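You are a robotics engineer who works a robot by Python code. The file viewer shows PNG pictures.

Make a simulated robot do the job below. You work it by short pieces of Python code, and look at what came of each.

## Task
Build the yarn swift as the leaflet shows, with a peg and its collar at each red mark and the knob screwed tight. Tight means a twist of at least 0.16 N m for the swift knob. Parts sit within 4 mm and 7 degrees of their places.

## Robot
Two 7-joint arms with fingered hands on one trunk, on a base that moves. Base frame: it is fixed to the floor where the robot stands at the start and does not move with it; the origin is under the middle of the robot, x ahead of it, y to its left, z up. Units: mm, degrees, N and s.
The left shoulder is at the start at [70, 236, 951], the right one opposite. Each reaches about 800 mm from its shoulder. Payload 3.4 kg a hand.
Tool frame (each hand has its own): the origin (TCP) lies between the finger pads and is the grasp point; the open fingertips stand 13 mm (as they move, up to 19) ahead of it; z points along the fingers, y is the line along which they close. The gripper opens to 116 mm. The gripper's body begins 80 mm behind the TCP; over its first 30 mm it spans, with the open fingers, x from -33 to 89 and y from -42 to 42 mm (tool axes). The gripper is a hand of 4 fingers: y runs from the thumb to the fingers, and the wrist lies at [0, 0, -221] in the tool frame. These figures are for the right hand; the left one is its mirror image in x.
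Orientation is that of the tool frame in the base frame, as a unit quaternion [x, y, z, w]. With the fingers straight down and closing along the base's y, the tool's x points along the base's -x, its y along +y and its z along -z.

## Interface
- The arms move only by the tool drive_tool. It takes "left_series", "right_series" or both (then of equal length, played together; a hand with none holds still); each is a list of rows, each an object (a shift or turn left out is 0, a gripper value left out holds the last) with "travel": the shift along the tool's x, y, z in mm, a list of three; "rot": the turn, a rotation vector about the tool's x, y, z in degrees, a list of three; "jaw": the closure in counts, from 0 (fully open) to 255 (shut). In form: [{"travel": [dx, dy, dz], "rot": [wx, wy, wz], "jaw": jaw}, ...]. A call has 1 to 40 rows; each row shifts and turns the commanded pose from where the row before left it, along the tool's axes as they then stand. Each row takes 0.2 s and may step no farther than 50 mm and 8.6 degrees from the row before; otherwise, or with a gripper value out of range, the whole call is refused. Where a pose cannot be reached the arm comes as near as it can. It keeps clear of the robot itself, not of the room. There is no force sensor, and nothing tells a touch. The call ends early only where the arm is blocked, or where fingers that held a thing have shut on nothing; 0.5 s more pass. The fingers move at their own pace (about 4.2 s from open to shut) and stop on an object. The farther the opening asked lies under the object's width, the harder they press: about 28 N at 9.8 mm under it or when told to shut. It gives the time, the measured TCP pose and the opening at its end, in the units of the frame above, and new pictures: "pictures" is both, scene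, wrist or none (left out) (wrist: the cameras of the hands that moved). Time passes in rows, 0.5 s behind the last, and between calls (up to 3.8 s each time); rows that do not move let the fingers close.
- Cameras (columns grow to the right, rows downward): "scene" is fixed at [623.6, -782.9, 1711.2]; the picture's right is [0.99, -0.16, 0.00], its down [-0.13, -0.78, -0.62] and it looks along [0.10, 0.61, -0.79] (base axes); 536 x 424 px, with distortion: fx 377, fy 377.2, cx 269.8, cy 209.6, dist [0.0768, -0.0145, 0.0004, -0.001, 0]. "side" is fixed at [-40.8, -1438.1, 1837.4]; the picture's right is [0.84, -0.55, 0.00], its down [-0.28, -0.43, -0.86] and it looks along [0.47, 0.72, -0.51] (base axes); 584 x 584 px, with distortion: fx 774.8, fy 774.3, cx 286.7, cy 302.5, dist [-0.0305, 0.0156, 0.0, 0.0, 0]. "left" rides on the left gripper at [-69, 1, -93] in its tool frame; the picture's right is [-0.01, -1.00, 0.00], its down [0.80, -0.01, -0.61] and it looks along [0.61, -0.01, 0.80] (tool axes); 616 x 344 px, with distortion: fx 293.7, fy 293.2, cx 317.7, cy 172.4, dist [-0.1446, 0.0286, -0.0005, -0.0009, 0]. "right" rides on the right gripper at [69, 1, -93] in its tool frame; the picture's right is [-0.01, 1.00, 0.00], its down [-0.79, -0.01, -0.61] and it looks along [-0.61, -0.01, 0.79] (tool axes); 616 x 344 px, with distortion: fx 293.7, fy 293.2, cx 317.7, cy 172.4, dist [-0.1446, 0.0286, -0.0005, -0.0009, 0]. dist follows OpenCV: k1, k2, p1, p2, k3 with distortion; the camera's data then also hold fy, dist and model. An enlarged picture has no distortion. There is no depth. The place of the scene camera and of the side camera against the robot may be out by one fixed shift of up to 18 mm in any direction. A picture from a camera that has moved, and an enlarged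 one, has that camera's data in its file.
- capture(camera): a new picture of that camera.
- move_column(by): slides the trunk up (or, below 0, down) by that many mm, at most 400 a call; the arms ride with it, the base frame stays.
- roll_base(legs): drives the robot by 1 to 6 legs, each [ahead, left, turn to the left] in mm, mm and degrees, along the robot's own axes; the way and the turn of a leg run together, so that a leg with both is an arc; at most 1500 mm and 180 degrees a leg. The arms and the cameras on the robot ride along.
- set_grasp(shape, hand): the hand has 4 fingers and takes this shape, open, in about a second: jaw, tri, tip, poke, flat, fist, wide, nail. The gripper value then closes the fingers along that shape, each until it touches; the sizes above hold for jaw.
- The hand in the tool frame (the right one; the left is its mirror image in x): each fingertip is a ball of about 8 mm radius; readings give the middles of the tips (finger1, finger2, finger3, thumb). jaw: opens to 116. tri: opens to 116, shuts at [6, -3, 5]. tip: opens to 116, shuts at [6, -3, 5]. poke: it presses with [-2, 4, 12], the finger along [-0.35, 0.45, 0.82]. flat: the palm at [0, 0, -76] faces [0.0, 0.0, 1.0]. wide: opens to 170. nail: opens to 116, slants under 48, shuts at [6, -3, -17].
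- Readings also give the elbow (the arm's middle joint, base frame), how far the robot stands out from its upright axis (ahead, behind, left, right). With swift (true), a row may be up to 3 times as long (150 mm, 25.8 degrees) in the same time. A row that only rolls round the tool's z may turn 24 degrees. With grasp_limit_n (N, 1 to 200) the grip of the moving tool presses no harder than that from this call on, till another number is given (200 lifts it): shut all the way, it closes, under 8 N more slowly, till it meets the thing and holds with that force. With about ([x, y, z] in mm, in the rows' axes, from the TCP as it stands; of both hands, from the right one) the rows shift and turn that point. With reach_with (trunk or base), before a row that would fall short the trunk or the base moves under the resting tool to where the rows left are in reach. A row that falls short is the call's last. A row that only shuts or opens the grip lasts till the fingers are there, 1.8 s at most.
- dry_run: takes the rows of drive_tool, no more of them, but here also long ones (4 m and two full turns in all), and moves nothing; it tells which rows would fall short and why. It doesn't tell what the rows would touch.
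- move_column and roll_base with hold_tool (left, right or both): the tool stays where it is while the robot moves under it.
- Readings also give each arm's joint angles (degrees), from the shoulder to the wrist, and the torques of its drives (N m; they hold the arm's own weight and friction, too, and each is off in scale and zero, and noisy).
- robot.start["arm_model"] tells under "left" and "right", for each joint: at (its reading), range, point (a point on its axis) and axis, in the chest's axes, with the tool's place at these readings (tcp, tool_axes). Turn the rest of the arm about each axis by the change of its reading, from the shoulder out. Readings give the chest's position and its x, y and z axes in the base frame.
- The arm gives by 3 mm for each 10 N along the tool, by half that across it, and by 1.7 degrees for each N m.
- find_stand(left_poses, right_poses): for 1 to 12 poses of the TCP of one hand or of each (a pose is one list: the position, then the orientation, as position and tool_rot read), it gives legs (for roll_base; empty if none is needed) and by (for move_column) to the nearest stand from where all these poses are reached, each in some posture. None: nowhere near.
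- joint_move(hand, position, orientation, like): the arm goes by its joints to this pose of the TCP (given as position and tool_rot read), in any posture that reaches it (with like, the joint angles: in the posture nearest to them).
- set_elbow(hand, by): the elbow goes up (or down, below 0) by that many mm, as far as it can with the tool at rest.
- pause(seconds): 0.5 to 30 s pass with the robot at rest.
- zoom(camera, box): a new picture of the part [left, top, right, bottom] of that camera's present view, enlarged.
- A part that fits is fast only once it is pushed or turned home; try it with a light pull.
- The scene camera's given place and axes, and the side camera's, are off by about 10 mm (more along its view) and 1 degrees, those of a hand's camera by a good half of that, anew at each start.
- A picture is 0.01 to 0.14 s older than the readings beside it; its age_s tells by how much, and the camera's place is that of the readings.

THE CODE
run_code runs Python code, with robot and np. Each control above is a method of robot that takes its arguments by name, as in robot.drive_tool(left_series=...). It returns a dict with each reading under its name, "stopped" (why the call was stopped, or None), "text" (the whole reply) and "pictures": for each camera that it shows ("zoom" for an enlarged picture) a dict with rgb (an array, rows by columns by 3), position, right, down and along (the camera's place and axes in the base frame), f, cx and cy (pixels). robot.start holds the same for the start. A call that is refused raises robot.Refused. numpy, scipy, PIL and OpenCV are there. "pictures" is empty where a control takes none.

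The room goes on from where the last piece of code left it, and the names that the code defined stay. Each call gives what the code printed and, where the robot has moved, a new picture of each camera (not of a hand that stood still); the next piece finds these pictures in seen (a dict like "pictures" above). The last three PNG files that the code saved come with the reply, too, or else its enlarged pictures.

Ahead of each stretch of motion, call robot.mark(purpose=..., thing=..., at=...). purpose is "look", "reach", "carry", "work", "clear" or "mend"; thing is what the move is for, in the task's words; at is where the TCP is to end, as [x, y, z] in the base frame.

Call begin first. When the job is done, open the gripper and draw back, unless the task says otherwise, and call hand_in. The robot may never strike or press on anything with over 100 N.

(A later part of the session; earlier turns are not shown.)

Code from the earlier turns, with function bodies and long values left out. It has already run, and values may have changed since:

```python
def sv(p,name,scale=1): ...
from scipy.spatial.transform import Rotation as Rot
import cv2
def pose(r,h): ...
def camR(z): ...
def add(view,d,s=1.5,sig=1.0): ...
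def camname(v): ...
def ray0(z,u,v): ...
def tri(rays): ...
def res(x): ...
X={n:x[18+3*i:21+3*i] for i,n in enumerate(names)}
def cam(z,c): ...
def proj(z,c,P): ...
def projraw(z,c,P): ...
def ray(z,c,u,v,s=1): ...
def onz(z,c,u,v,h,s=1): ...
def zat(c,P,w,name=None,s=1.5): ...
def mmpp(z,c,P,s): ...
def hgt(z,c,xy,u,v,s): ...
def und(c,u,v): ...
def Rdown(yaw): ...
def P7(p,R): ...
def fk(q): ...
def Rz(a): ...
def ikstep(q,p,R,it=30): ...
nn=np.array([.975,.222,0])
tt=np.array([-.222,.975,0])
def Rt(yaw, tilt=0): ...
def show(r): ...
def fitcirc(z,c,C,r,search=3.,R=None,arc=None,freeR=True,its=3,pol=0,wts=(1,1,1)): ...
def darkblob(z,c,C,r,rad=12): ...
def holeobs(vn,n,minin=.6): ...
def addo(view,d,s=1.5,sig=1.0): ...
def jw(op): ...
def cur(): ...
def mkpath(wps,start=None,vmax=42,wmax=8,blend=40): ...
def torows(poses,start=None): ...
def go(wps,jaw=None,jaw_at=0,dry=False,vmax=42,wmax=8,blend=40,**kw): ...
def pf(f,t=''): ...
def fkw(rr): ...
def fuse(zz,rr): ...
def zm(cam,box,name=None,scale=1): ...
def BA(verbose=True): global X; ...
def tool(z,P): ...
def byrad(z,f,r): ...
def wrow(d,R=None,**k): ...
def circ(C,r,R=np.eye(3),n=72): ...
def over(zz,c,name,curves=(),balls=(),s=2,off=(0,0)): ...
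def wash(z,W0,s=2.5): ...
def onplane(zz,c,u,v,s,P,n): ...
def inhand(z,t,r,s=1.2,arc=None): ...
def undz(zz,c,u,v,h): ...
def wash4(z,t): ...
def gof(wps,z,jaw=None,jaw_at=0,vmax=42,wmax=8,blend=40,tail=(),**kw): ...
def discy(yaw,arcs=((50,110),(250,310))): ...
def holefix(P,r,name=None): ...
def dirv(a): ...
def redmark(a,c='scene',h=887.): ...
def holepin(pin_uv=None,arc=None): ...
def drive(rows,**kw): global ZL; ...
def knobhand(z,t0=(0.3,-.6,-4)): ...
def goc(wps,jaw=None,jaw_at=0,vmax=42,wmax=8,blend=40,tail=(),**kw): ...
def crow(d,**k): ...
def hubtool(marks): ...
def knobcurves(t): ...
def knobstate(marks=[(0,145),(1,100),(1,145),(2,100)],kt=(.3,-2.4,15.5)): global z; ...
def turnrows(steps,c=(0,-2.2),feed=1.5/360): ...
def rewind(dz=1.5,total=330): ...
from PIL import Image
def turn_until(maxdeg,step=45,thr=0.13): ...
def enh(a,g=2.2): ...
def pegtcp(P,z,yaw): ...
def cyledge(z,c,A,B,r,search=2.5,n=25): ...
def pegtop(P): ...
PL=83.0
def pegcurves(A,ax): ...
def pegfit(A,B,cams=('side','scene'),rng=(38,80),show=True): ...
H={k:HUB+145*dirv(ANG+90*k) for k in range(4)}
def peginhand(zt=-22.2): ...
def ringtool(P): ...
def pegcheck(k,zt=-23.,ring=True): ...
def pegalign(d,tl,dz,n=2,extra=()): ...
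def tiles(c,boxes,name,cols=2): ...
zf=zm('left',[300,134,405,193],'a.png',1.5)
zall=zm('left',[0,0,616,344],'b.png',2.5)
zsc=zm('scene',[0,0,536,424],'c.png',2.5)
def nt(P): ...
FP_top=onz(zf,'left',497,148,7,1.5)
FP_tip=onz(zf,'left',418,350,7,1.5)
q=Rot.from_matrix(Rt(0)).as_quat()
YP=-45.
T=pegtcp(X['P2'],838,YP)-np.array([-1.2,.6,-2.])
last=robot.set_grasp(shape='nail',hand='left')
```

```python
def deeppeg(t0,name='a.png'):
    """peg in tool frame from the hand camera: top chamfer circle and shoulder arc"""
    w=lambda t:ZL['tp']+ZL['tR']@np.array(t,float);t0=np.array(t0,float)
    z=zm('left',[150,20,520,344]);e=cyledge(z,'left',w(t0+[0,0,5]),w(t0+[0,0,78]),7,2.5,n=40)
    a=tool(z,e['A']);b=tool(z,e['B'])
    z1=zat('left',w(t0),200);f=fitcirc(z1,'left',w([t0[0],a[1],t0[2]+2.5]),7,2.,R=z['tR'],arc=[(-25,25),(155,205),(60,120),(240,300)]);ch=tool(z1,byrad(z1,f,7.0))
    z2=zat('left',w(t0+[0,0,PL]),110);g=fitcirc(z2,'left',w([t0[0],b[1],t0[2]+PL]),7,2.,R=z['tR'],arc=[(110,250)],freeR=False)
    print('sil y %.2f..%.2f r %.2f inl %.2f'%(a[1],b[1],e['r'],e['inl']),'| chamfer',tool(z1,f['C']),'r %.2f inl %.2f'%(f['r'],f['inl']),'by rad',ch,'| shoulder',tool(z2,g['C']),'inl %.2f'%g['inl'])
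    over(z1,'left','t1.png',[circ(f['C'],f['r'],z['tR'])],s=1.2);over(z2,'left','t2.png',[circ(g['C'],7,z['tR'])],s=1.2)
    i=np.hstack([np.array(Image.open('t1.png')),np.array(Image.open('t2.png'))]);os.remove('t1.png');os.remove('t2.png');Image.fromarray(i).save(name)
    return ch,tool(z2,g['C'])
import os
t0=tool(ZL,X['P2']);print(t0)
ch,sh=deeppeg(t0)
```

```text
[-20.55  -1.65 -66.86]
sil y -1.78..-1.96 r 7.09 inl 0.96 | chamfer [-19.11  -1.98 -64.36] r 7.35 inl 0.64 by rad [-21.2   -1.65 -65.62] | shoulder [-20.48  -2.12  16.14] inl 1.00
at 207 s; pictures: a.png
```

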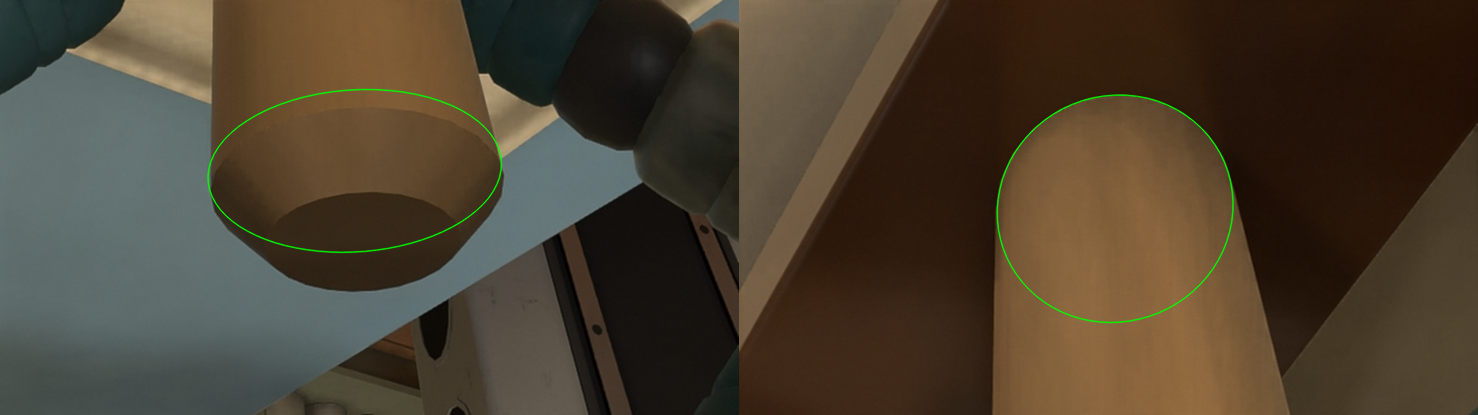

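```python
def deeppeg(t0,name='a.png',sharc=[(110,250)]):
    w=lambda t:ZL['tp']+ZL['tR']@np.array(t,float);t0=np.array(t0,float)
    z=zm('left',[150,20,520,344]);e=cyledge(z,'left',w(t0+[0,0,5]),w(t0+[0,0,78]),7,2.5,n=40)
    a=tool(z,e['A']);b=tool(z,e['B'])
    z1=zat('left',w(t0),200);f=None
    for dz in np.arange(-3,3.1,.5):
        ff=fitcirc(z1,'left',w([t0[0],a[1],t0[2]+dz]),4.5,1.,R=z['tR'])
        if ff and abs(ff['r']-4.5)<.4 and (f is None or ff['inl']>f['inl']): f=ff
    tp=tool(z1,byrad(z1,f,4.5))
    z2=zat('left',w(t0+[0,0,PL]),110);g=fitcirc(z2,'left',w([t0[0],b[1],tp[2]+PL]),7,2.,R=z['tR'],arc=sharc,freeR=False)
    print('sil y %.2f..%.2f r %.2f inl %.2f'%(a[1],b[1],e['r'],e['inl']),'| top',tp,'inl %.2f'%(f['inl']),'| shoulder',tool(z2,g['C']),'inl %.2f'%g['inl'])
    over(z1,'left','t1.png',[circ(f['C'],f['r'],z['tR'])],s=1.2);over(z2,'left','t2.png',[circ(g['C'],7,z['tR'])],s=1.2)
    i=np.hstack([np.array(Image.open('t1.png')),np.array(Image.open('t2.png'))]);os.remove('t1.png');os.remove('t2.png');Image.fromarray(i).save(name)
    return tp,tool(z2,g['C'])
tp,sh=deeppeg(t0)
drive([dict(travel=[-1.7,-1.9,4],jaw=jw(22)),dict(travel=[0,0,3]),dict(travel=[0,0,1.5])])
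t0=tool(ZL,X['P2']);print(t0)
tp,sh=deeppeg(t0)
```

```text
sil y -1.78..-1.96 r 7.09 inl 0.96 | top [-20.24  -1.83 -68.4 ] inl 0.94 | shoulder [-20.98  -2.02  14.6 ] inl 1.00
stop None t 208.6 p [ 670.8 -185.6  831.3] yaw -44.92 z [0.0034, 0.0029, -1.0] open 21.3 
  q [57.3, 75.9, -74.4, 125.6, -105.9, 81.5, -32.8] tau [9.91, 2.52, 4.82, 0.1, -0.21, 0.23, 0.02]
   ["left joints allow a turn about the tool's z of: [140.0, -200.0]"]
  fused [ 670.95 -185.27  831.08] minus cmd [-3.44  2.68 -0.42] [ 0.16 -0.09  0.  ]
[-20.3    2.25 -74.67]
sil y 1.44..1.23 r 7.05 inl 0.96 | top [-20.97   1.64 -72.86] inl 0.72 | shoulder [-19.44   1.04  10.14] inl 1.00
at 209 s; pictures: scene, left, side, a.png
```

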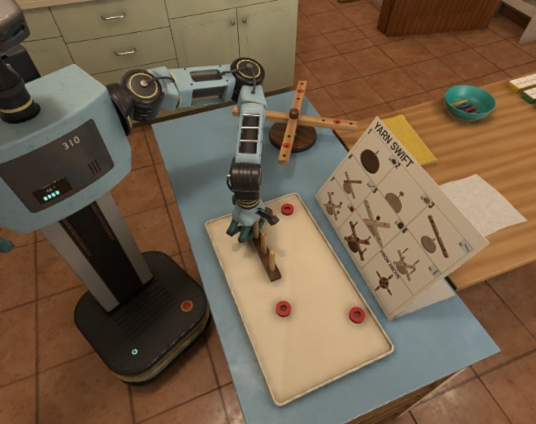

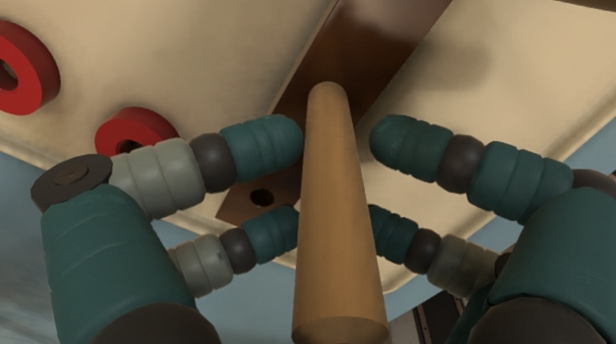

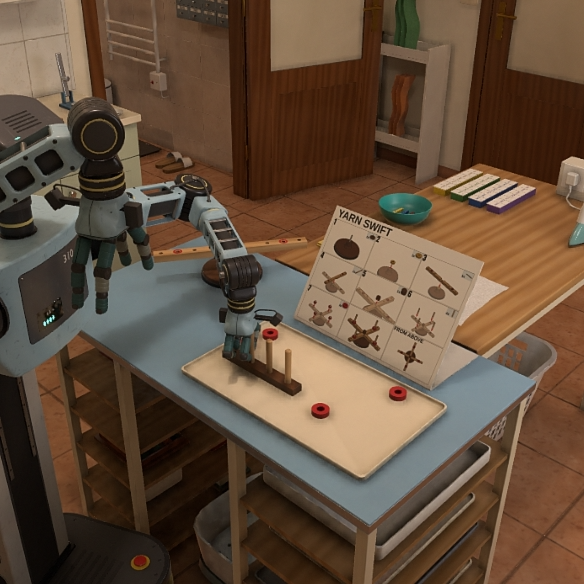

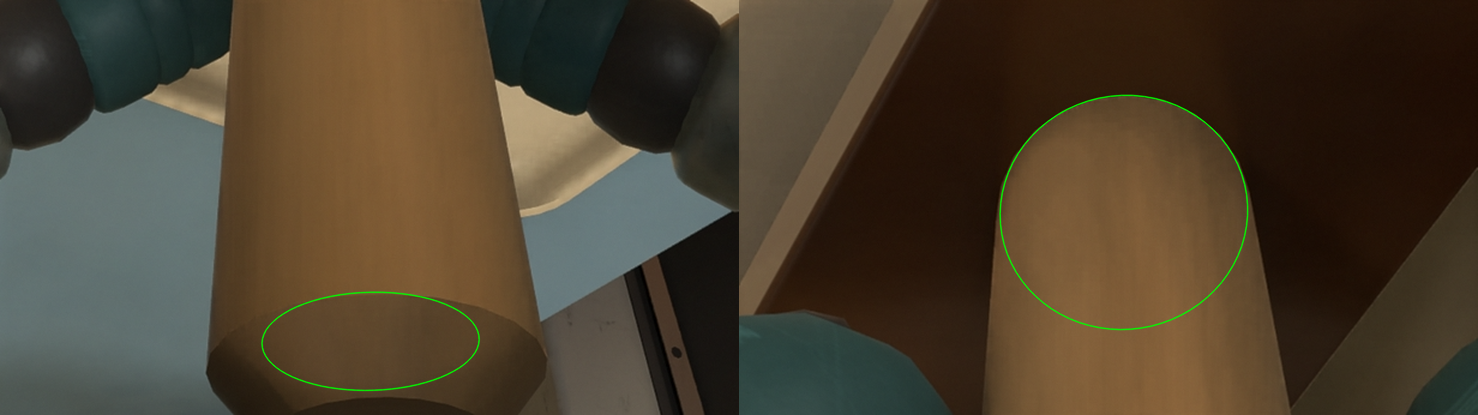

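```python
def deeppeg(t0,name='a.png',sharc=[(110,250)]):
    """returns y at top and shoulder, and x at top / shoulder for the assumed top height t0[2], plus the upright solution"""
    w=lambda t:ZL['tp']+ZL['tR']@np.array(t,float);t0=np.array(t0,float)
    z=zm('left',[150,20,520,344]);e=cyledge(z,'left',w(t0+[0,0,8]),w(t0+[0,0,78]),7,2.5,n=40)
    a=tool(z,e['A']);b=tool(z,e['B'])
    z1=zat('left',w(t0),200);f=None
    for dz in np.arange(-3,3.1,.75):
        ff=fitcirc(z1,'left',w([t0[0],a[1],t0[2]+2.5+dz]),7,1.,R=z['tR'],arc=[(115,245)],freeR=False)
        if ff and (f is None or ff['inl']>f['inl']): f=ff
    z2=zat('left',w(t0+[0,0,PL]),110);g=fitcirc(z2,'left',w([t0[0],b[1],t0[2]+PL]),7,2.,R=z['tR'],arc=sharc,freeR=False)
    o=tool(z,cam(z,'left')[0]);fe=tool(z,f['C'])-[7,0,0]-o;ge=tool(z,g['C'])-[7,0,0]-o;m1=fe[0]/fe[2];m2=ge[0]/ge[2]
    h=m2*(PL-2.5)/(m1-m2)
    xs=lambda zt:(o[0]+7+m1*(zt+2.5-o[2]),o[0]+7+m2*(zt+PL-o[2]))
    print('sil y %.2f..%.2f r %.2f inl %.2f'%(a[1],b[1],e['r'],e['inl']),'| if upright: x %.2f top z %.2f'%(o[0]+7+m1*h,o[2]+h-2.5),'| for top z %.1f: x top %.2f shoulder %.2f'%(t0[2],*xs(t0[2])),'inl %.2f %.2f'%(f['inl'],g['inl']))
    over(z1,'left','t1.png',[circ(f['C'],f['r'],z['tR'])],s=1.2);over(z2,'left','t2.png',[circ(g['C'],7,z['tR'])],s=1.2)
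    i=np.hstack([np.array(Image.open('t1.png')),np.array(Image.open('t2.png'))]);os.remove('t1.png');os.remove('t2.png');Image.fromarray(i).save(name)
    return np.array([o[0]+7+m1*h,(a[1]+2*b[1])/3,o[2]+h-2.5])
drive([dict(travel=[-1.3,1.0,1.5])])
t0=tool(ZL,X['P2']);print(t0)
tp=deeppeg(t0)
```

```text
stop None t 209.2 p [ 674.7 -184.9  829.7] yaw -44.92 z [0.0015, 0.0037, -1.0] open 21.9 
  q [57.3, 75.8, -74.4, 124.8, -105.8, 81.3, -33.3] tau [9.12, 1.81, 4.82, -0.02, -0.27, 0.13, -0.03]
   ["left joints allow a turn about the tool's z of: [140.0, -200.0]"]
  fused [ 674.3  -185.42  828.6 ] minus cmd [-1.72  2.74 -1.4 ] [ 0.21 -0.09  0.11]
[-17.76   0.   -77.16]
sil y -0.08..-0.25 r 7.04 inl 0.91 | if upright: x -18.09 top z -78.03 | for top z -77.2: x top -15.94 shoulder -17.74 inl 0.93 1.00
at 209 s; pictures: scene, left, side, a.png
```

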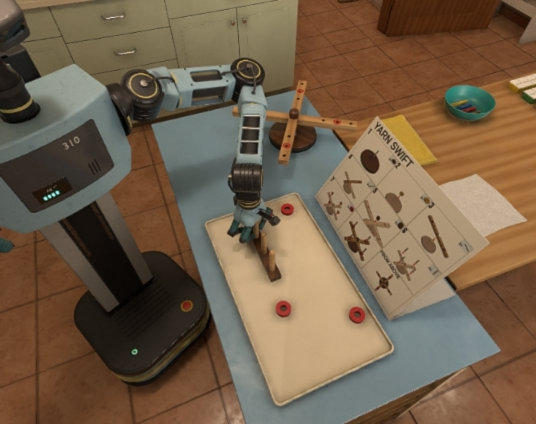

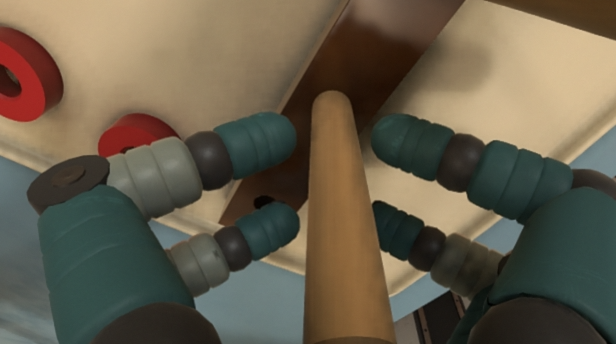

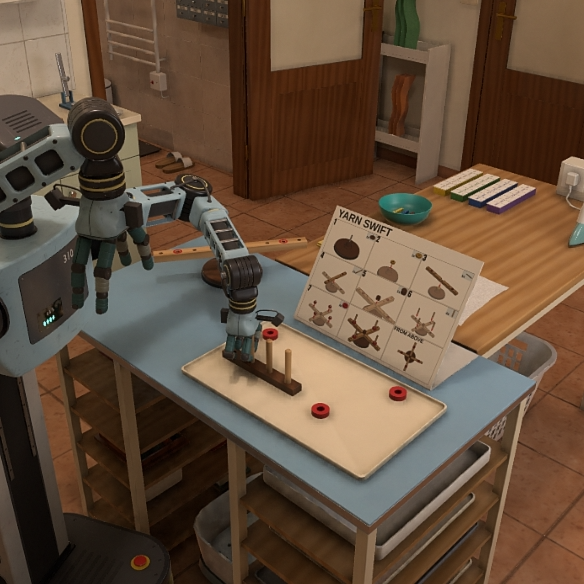

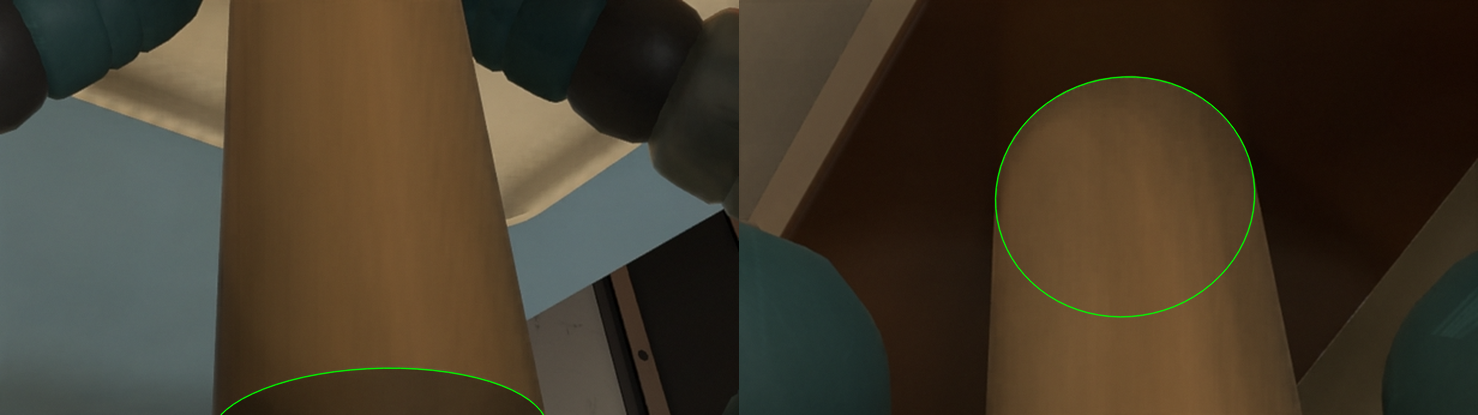

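```python
drive([dict(travel=[0.2,0,2.5])])
t0=tool(ZL,X['P2']);print(t0)
try: tp=deeppeg(t0)
except Exception as ex: print('fit',ex)
zs=zat('side',X['P2']+[0,0,-25],70,'b.png',2)
```

```text
stop None t 210.2 p [ 675.2 -186.8  825.1] yaw -44.92 z [0.0034, 0.0029, -1.0] open 21.9 
  q [57.0, 75.7, -74.6, 124.6, -106.2, 81.0, -33.5] tau [9.66, 1.82, 4.41, -0.02, -0.18, 0.32, -0.04]
   ["left joints allow a turn about the tool's z of: [140.0, -200.0]"]
  fused [ 675.48 -186.86  825.24] minus cmd [-0.4   1.16 -2.26] [ 0.14 -0.04  0.07]
[-15.93   0.1  -80.51]
sil y -0.25..-0.87 r 7.28 inl 0.93 | if upright: x -16.84 top z -77.97 | for top z -80.5: x top -23.29 shoulder -17.88 inl 0.61 1.00
at 210 s; pictures: scene, side, a.png, b.png
```

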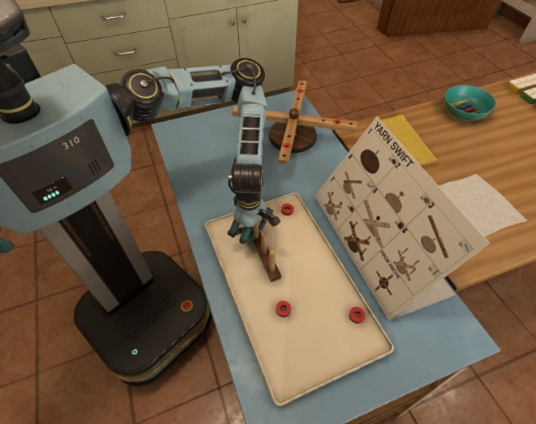

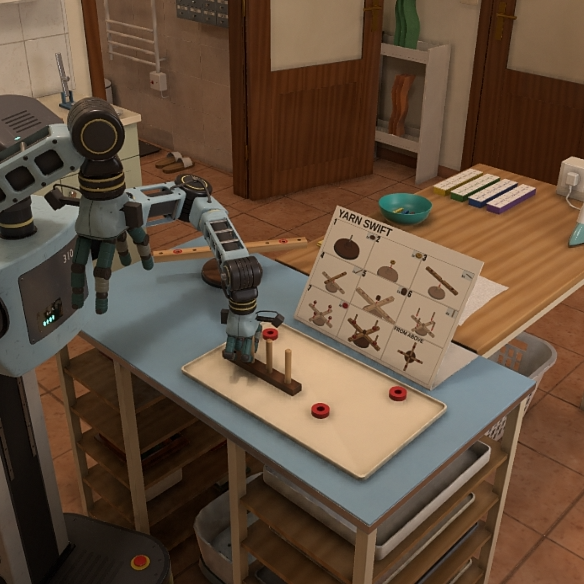

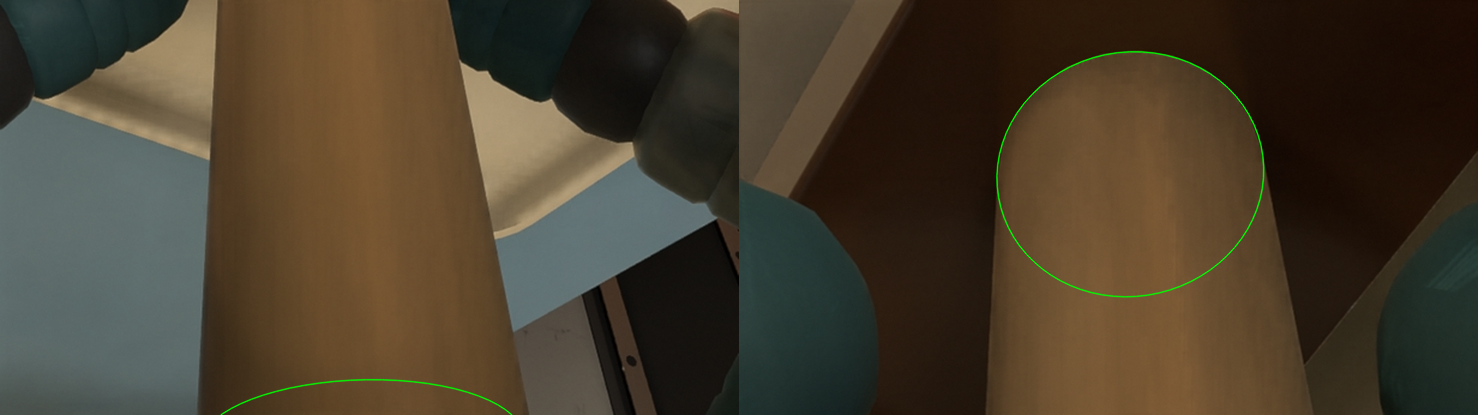

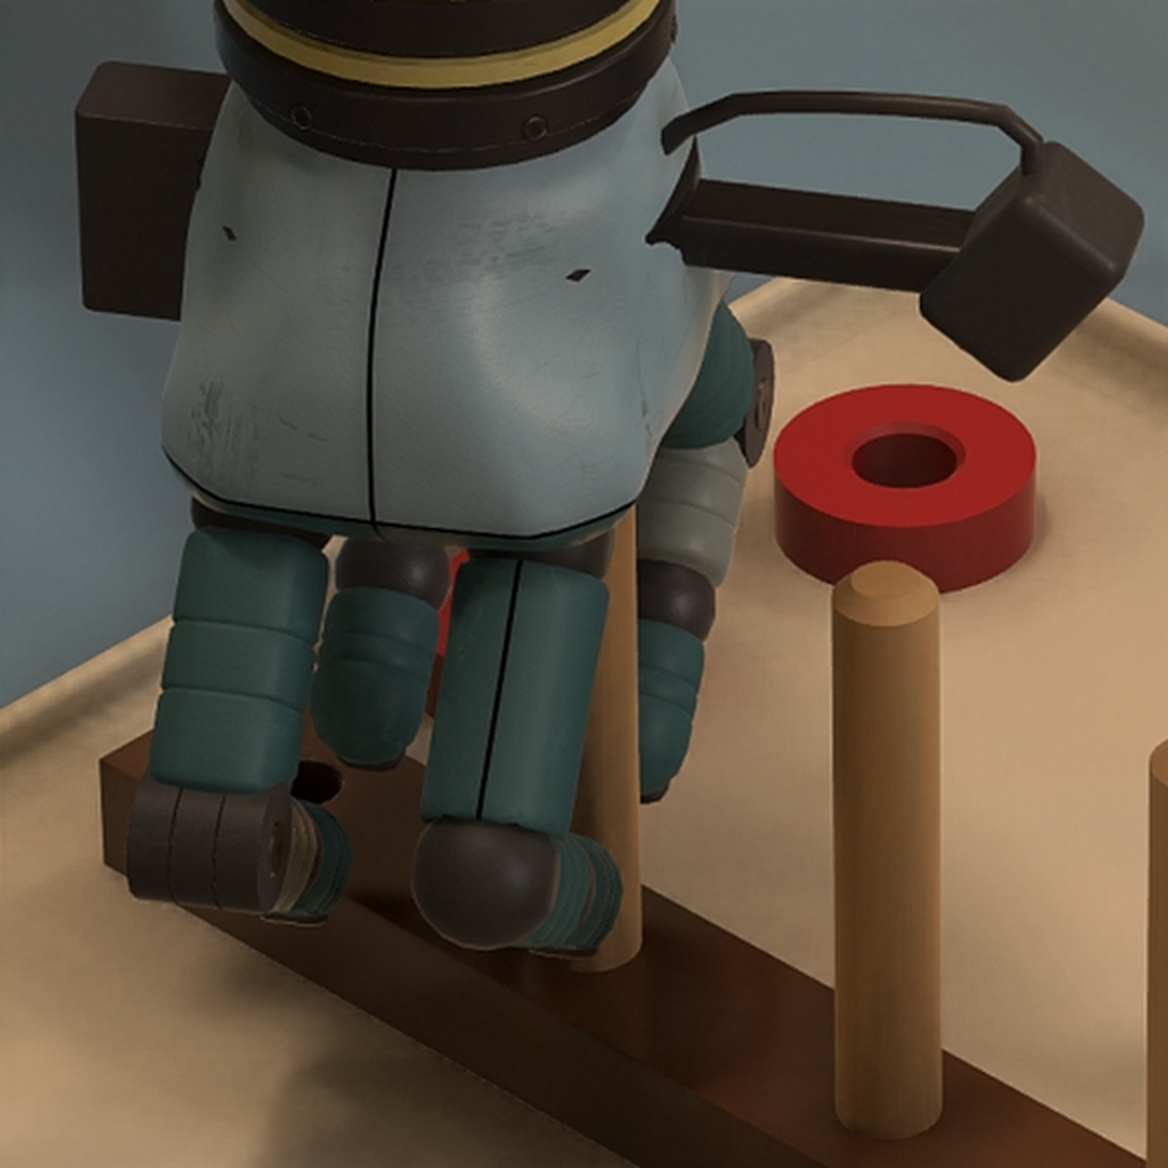

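```python
zs0=zs
drive([dict(travel=[0.9,0,2.2])])
t0=tool(ZL,X['P2']);print(t0)
try: tp=deeppeg(t0)
except Exception as ex: print('fit',ex)
zs=zat('side',X['P2']+[0,0,-25],70,'b.png',2)
def shift(a,b,box,m=25):
    l,t,r,bt=box;A=a['rgb'][t:bt,l:r].astype(np.float32);B=b['rgb'][max(t-m,0):bt+m,max(l-m,0):r+m].astype(np.float32)
    c=cv2.matchTemplate(B,A,cv2.TM_CCOEFF_NORMED);y,x=np.unravel_index(c.argmax(),c.shape)
    sub=lambda p,q,r_:.5*(p-r_)/(p-2*q+r_)
    return x+sub(*c[y,x-1:x+2])-(l-max(l-m,0)),y+sub(*c[y-1:y+2,x])-(t-max(t-m,0)),c.max()
print(shift(zs0,zs,(90,40,310,260)),mmpp(zs,'side',X['P2'],1))
```

```text
stop None t 210.8 p [ 673.7 -185.8  825.2] yaw -44.92 z [0.0026, 0.0011, -1.0] open 21.9 
  q [56.8, 75.8, -74.7, 124.8, -106.5, 80.7, -33.3] tau [7.24, 2.58, 3.29, -0.16, -0.12, 0.18, 0.05]
   ["left joints allow a turn about the tool's z of: [140.0, -200.0]"]
  fused [ 673.76 -185.41  825.57] minus cmd [-1.48  1.97  0.27] [ 0.06 -0.13  0.05]
[-18.33   0.31 -80.15]
sil y 0.05..-0.35 r 7.00 inl 0.90 | if upright: x -17.15 top z -77.32 | for top z -80.1: x top -23.98 shoulder -18.29 inl 0.59 1.00
(np.float64(-4.764845207333565), np.float64(2.9754259288311005), np.float32(0.996266)) 0.26418544884381706
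at 211 s; pictures: scene, side, a.png, b.png
```

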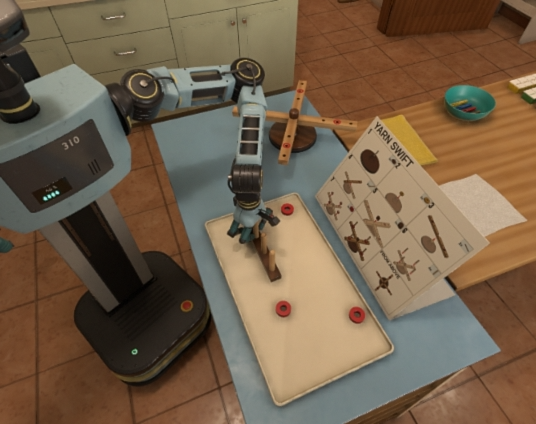

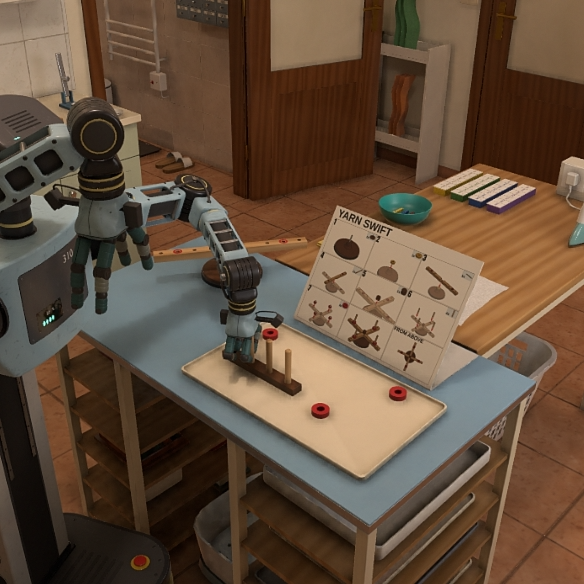

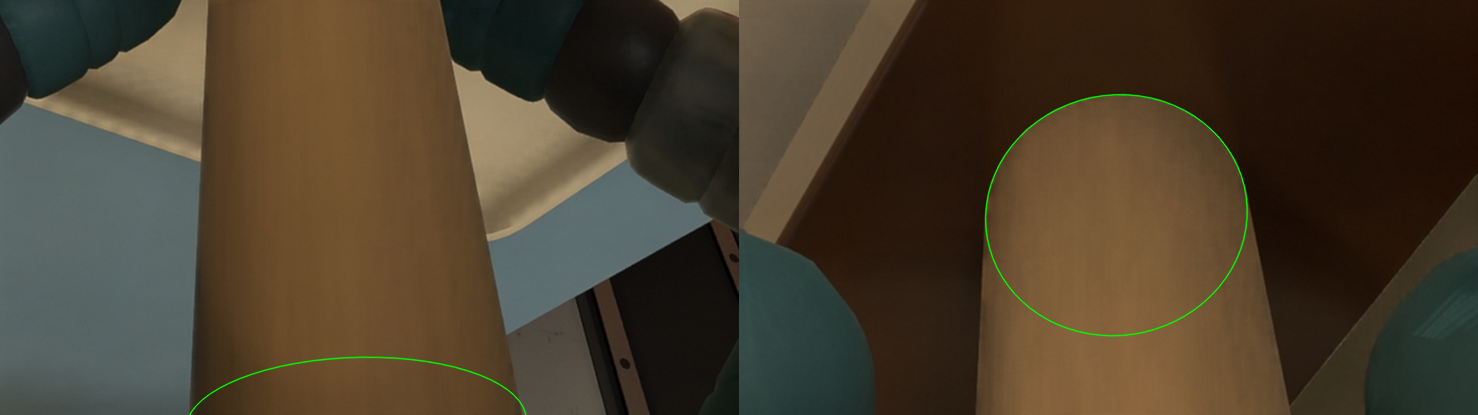

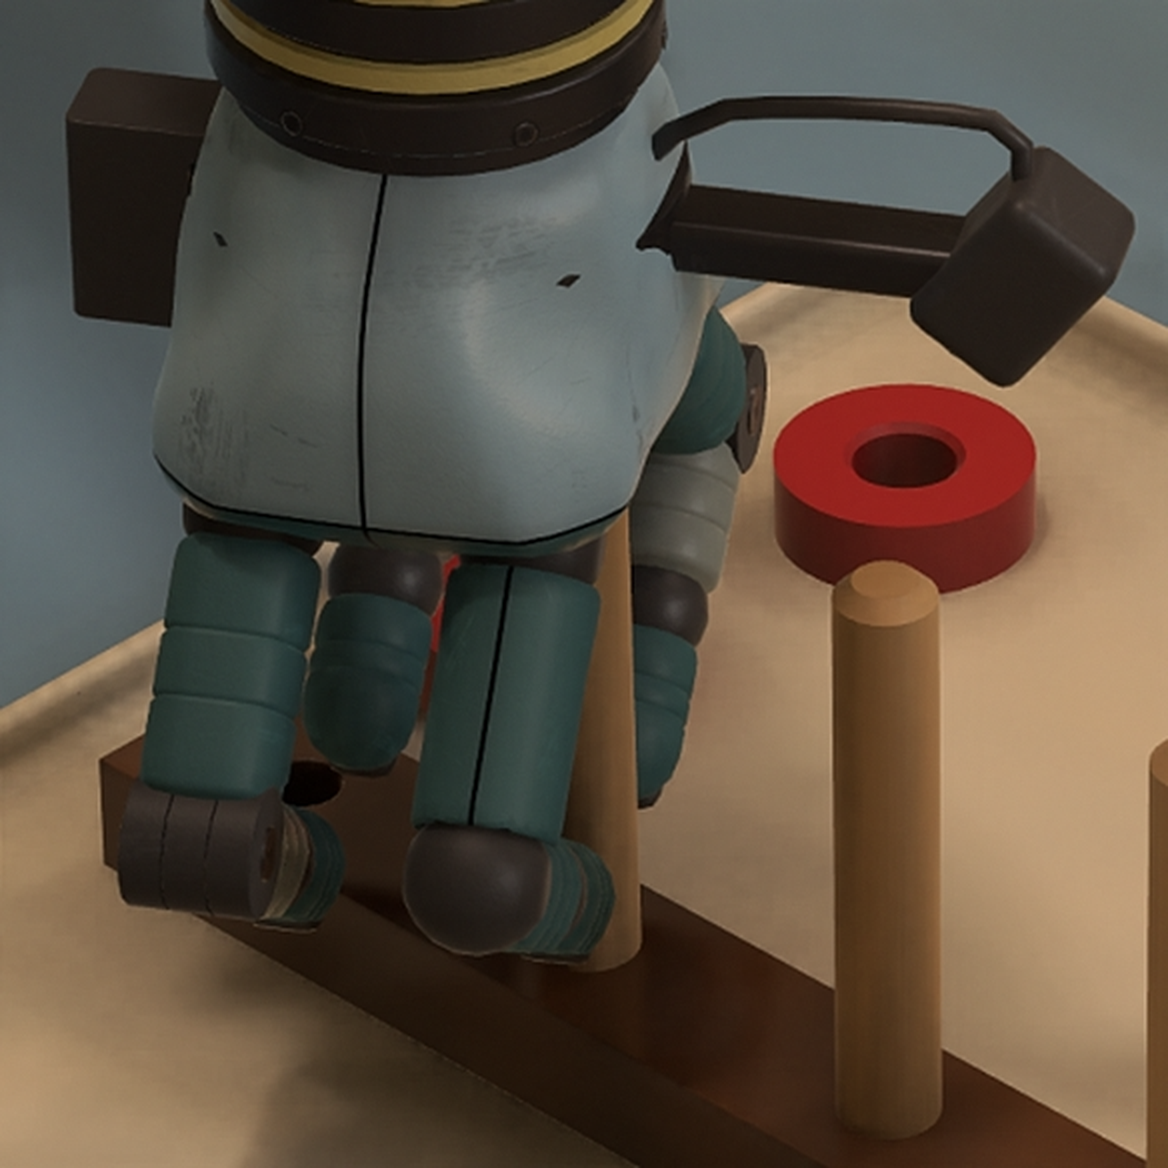

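```python
drive([dict(jaw=255)],grasp_limit_n=10);print(last['left_fingertips'])
YH=-22.
T=pegtcp(H[0],887+18+4,YH)-np.array([2.,2.2,-1.2])
robot.mark(purpose='carry',thing='peg',at=[float(T[0]),float(T[1]),889.])
drive([crow([0,0,d]) for d in(4,8,10,8)]);print(last['left_fingertips'])
tp=deeppeg([-19,0,-81.])
zs=zat('side',X['P2']+[0,0,-25],70,'b.png',2)
```

```text
stop None t 212.2 p [ 673.9 -185.7  824.9] yaw -44.92 z [0.0026, 0.0011, -1.0] open 7.3 
  q [56.8, 75.8, -74.7, 124.8, -106.5, 80.7, -33.3] tau [7.52, 2.06, 3.62, -0.07, -0.16, 0.26, 0.04]
   ["left joints allow a turn about the tool's z of: [140.0, -200.0]"]
  fused [ 673.95 -185.31  825.28] minus cmd [-1.29  2.07 -0.02] [ 0.06 -0.12  0.06]
[[-18.4, 11.9, -17.7], [19.5, 5.9, -18.6], [18.9, -6.2, -20.0], [-19.6, -12.1, -18.4]]
stop None t 213.5 p [ 674.1 -185.1  853.5] yaw -44.92 z [0.0008, 0.0018, -1.0] open 7.3 
  q [59.2, 77.1, -72.0, 126.7, -102.7, 84.4, -33.4] tau [9.93, 2.14, 4.73, -0.1, -0.11, 0.29, -0.05]
   ["left joints allow a turn about the tool's z of: [130.0, -200.0]"]
  fused [ 674.33 -185.39  853.53] minus cmd [-0.91  1.99 -1.77] [ 0.09 -0.02  0.04]
[[-18.4, 11.9, -17.7], [19.5, 5.9, -18.6], [18.9, -6.2, -20.0], [-19.6, -12.1, -18.4]]
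sil y 0.12..-0.48 r 6.85 inl 0.79 | if upright: x -17.09 top z -77.03 | for top z -81.0: x top -26.52 shoulder -18.70 inl 0.59 1.00
at 213 s; pictures: scene, left, side, a.png, b.png
```

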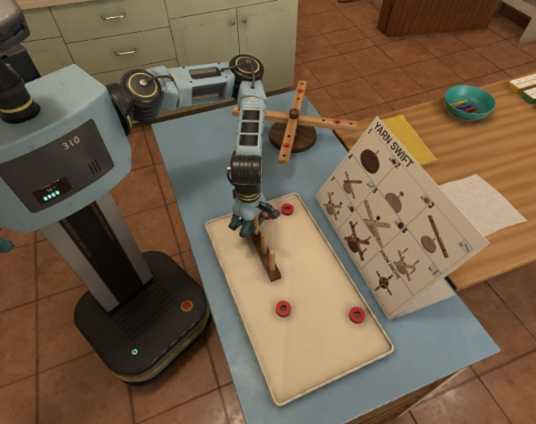

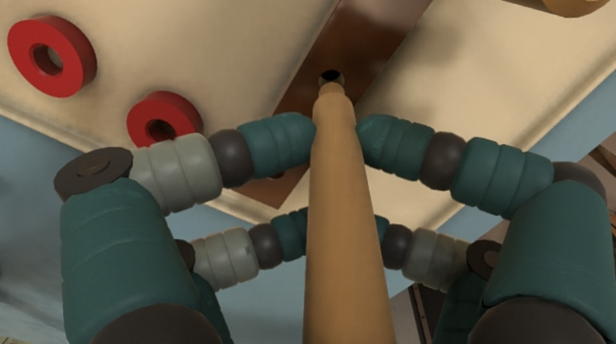

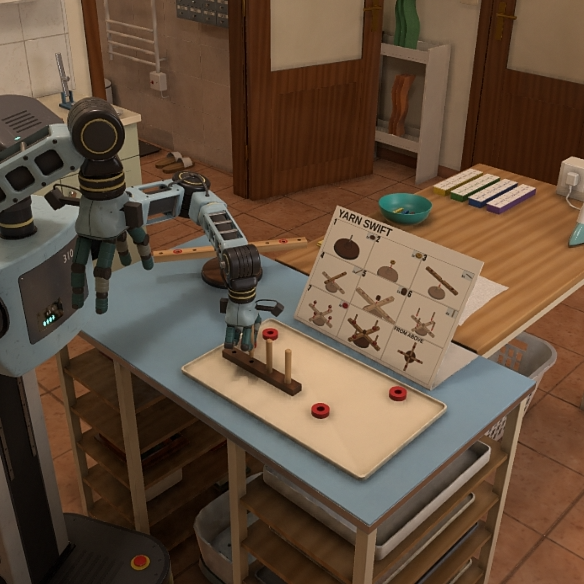

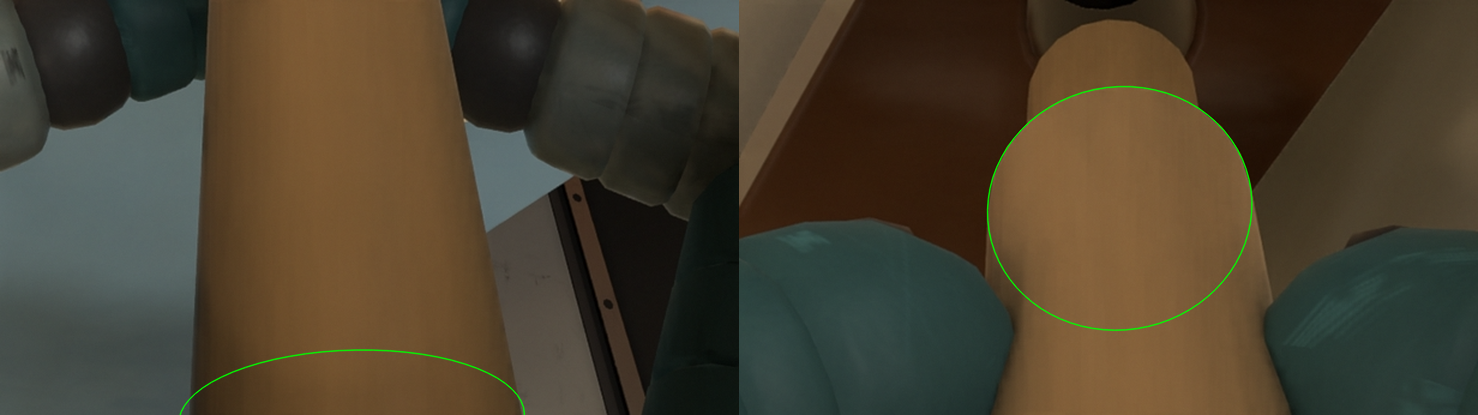

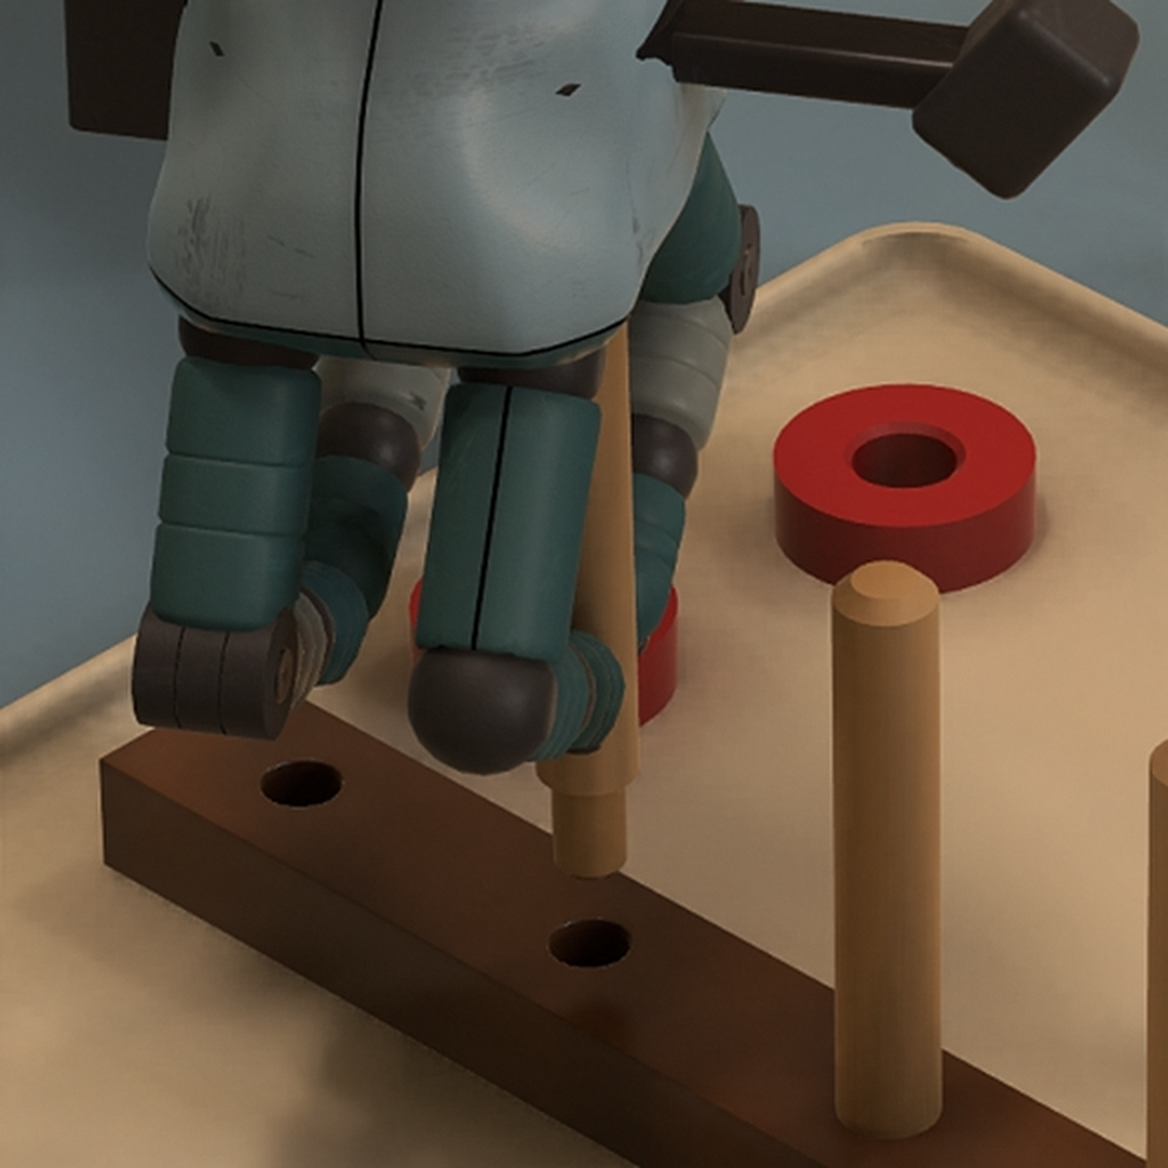

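```python
def tenon(g=(-18.8,-.5,16.5),s=1.2):
    w=lambda t:ZL['tp']+ZL['tR']@np.array(t,float);z=zat('left',w(g),110)
    f=fitcirc(z,'left',w(g),5,s,R=z['tR'],arc=[(110,250)],freeR=False);t=tool(z,f['C']);print('tenon end',t,'inl %.2f'%f['inl']);return t
TEN=tenon()
def holecheck(k,retenon=True):
    global TEN
    if retenon: TEN=tenon(TEN,.6)
    z=zat('left',H[k],130);kw=dict(R=z['tR'],arc=[(60,300)],pol=1,wts=(-.3,1,.5))
    g=fitcirc(z,'left',H[k],12.37,3,**kw);g=fitcirc(z,'left',g['C'],g['r'],.8,**kw)
    h1=tool(z,g['C']);h2=tool(z,byrad(z,g,12.42));h=(h1+h2)/2
    d=h-TEN;d[2]-=1.5;dw=z['tR']@d
    print('ring',h1,'r %.2f inl %.2f'%(g['r'],g['inl']),'by rad',h2,'| hole-tip tool',d,'world',dw)
    w=lambda t:z['tp']+z['tR']@np.array(t,float)
    over(z,'left','a.png',[circ(g['C'],g['r']),circ(w(TEN),5,z['tR'])],s=1.5)
    zs=zat('side',H[k]+[0,0,20],60,'b.png',1.5)
    try:
        e=cyledge(zs,'side',w(TEN-[0,0,9]),w(TEN-[0,0,1]),5,2.5,n=12);gs=fitcirc(zs,'side',H[k],12.37,1.5,pol=1,wts=(-.3,1,.5))
        print('side: hole-tip %.2f (hand cam %.2f) r %.2f inl %.2f ring'%((gs['C']-(e['A']+e['B'])/2)@e['u'],dw@e['u'],e['r'],e['inl']),np.round(gs['C']-H[k],2),'u',np.round(e['u'],2))
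    except Exception as ex: print('side fit failed',ex)
    return d
goc([(np.array([682,-165,935.]),Rt(-43)),(np.array([800,0,955.]),Rt(-33)),(np.r_[T[:2],945],Rt(YH)),(T,Rt(YH))],vmax=38,blend=50)
d=holecheck(0)
```

```text
tenon end [-18.81  -0.75  16.5 ] inl 1.00
stop None t 218.1 p [991.6 172.3 908.7] yaw -21.90 z [-0.0032, 0.0047, -1.0] open 7.2 
  q [64.8, 89.6, -69.6, 41.4, -86.7, 86.8, -107.8] tau [6.31, 4.27, 3.64, -0.91, -0.21, 0.25, 0.04]
   ["left joints allow a turn about the tool's z of: [60.0, -280.0]"]
  fused [992.16 171.7  908.76] minus cmd [ 2.5  -0.81 -1.44] [0.22 0.19 0.13]
17 [[-18.4, 11.9, -17.7], [19.5, 5.9, -18.6], [18.9, -6.2, -20.0], [-19.6, -12.1, -18.4]]
tenon end [-18.79  -0.75  16.5 ] inl 0.94
ring [-18.26   1.67  21.68] r 12.50 inl 0.99 by rad [-18.53   1.69  21.  ] | hole-tip tool [0.4  2.43 3.34] world [ 0.53  2.41 -3.34]
side: hole-tip 0.35 (hand cam 0.87) r 5.00 inl 1.00 ring [-0.1 -0.4  0. ] u [-0.84  0.55  0.  ]
at 218 s; pictures: scene, left, side, a.png, b.png
```

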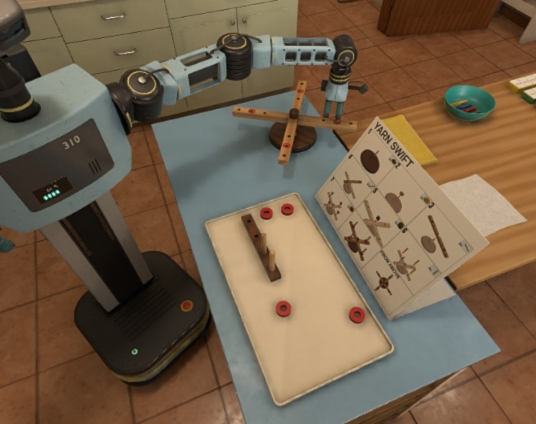

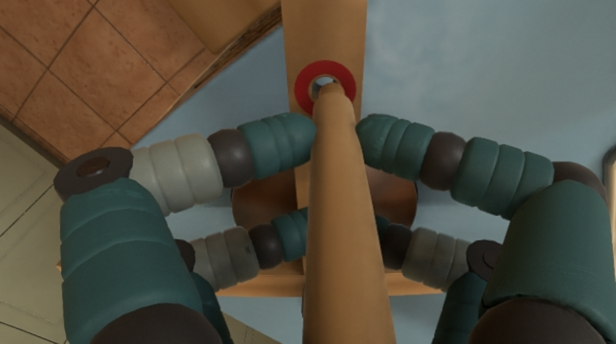

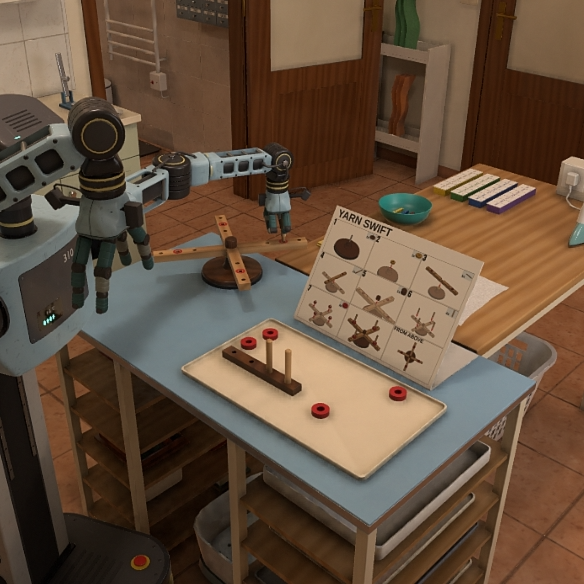

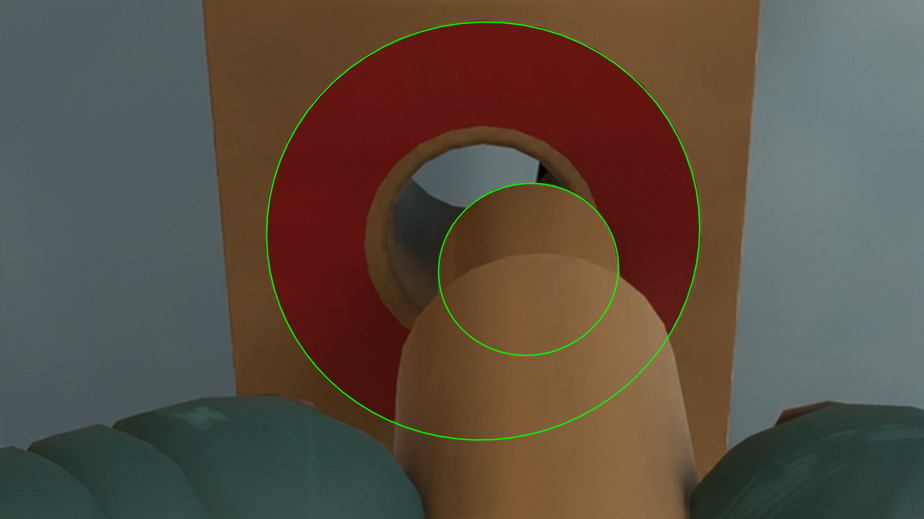

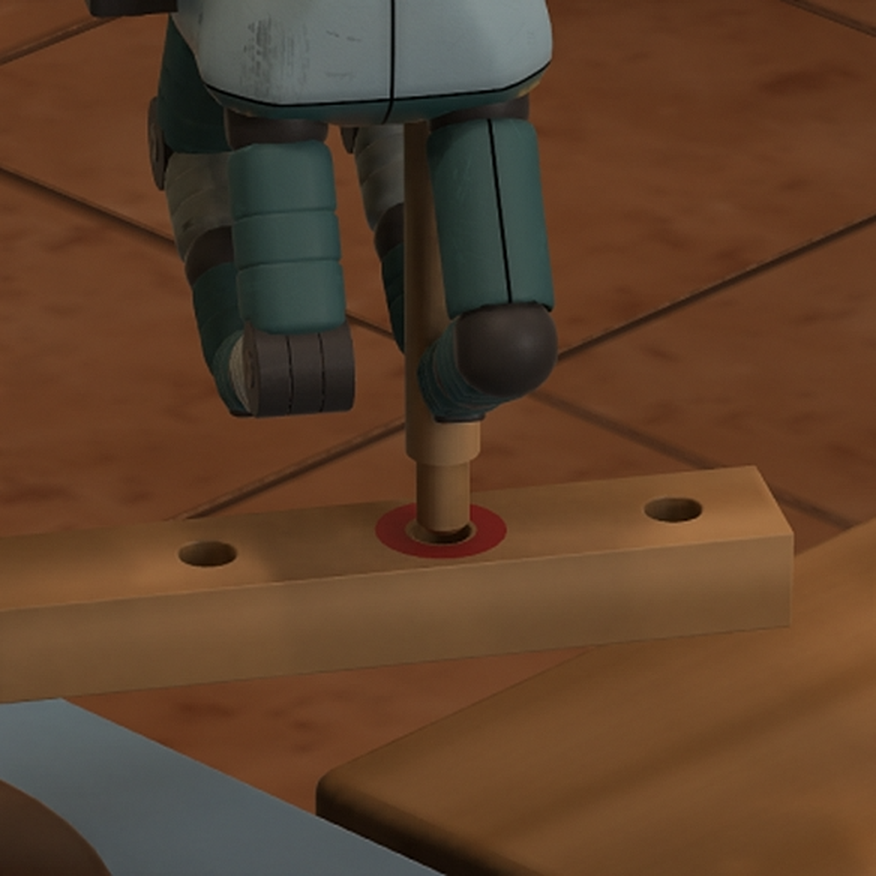

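```python
drive([dict(travel=[0,2.0,1.2]),dict(travel=[0,0,1.2])])
d=holecheck(0)
```

```text
stop None t 219.1 p [992.9 174.1 906.7] yaw -21.90 z [-0.0035, 0.0027, -1.0] open 7.2 
  q [64.8, 89.1, -69.6, 40.1, -86.8, 86.7, -108.7] tau [5.28, 4.53, 3.04, -0.77, -0.1, 0.17, 0.07]
   ["left joints allow a turn about the tool's z of: [60.0, -280.0]"]
  fused [993.05 173.43 907.11] minus cmd [ 2.65 -0.94 -0.69] [0.17 0.21 0.09]
tenon end [-18.78  -0.73  16.5 ] inl 0.98
ring [-18.17  -0.75  20.03] r 12.49 inl 1.00 by rad [-18.41  -0.72  19.43] | hole-tip tool [ 0.5  -0.01  1.73] world [-0.47  0.18 -1.73]
side: hole-tip 0.06 (hand cam 0.48) r 4.98 inl 0.92 ring [-0.1  -0.39  0.  ] u [-0.84  0.55  0.  ]
at 219 s; pictures: scene, side, a.png, b.png
```

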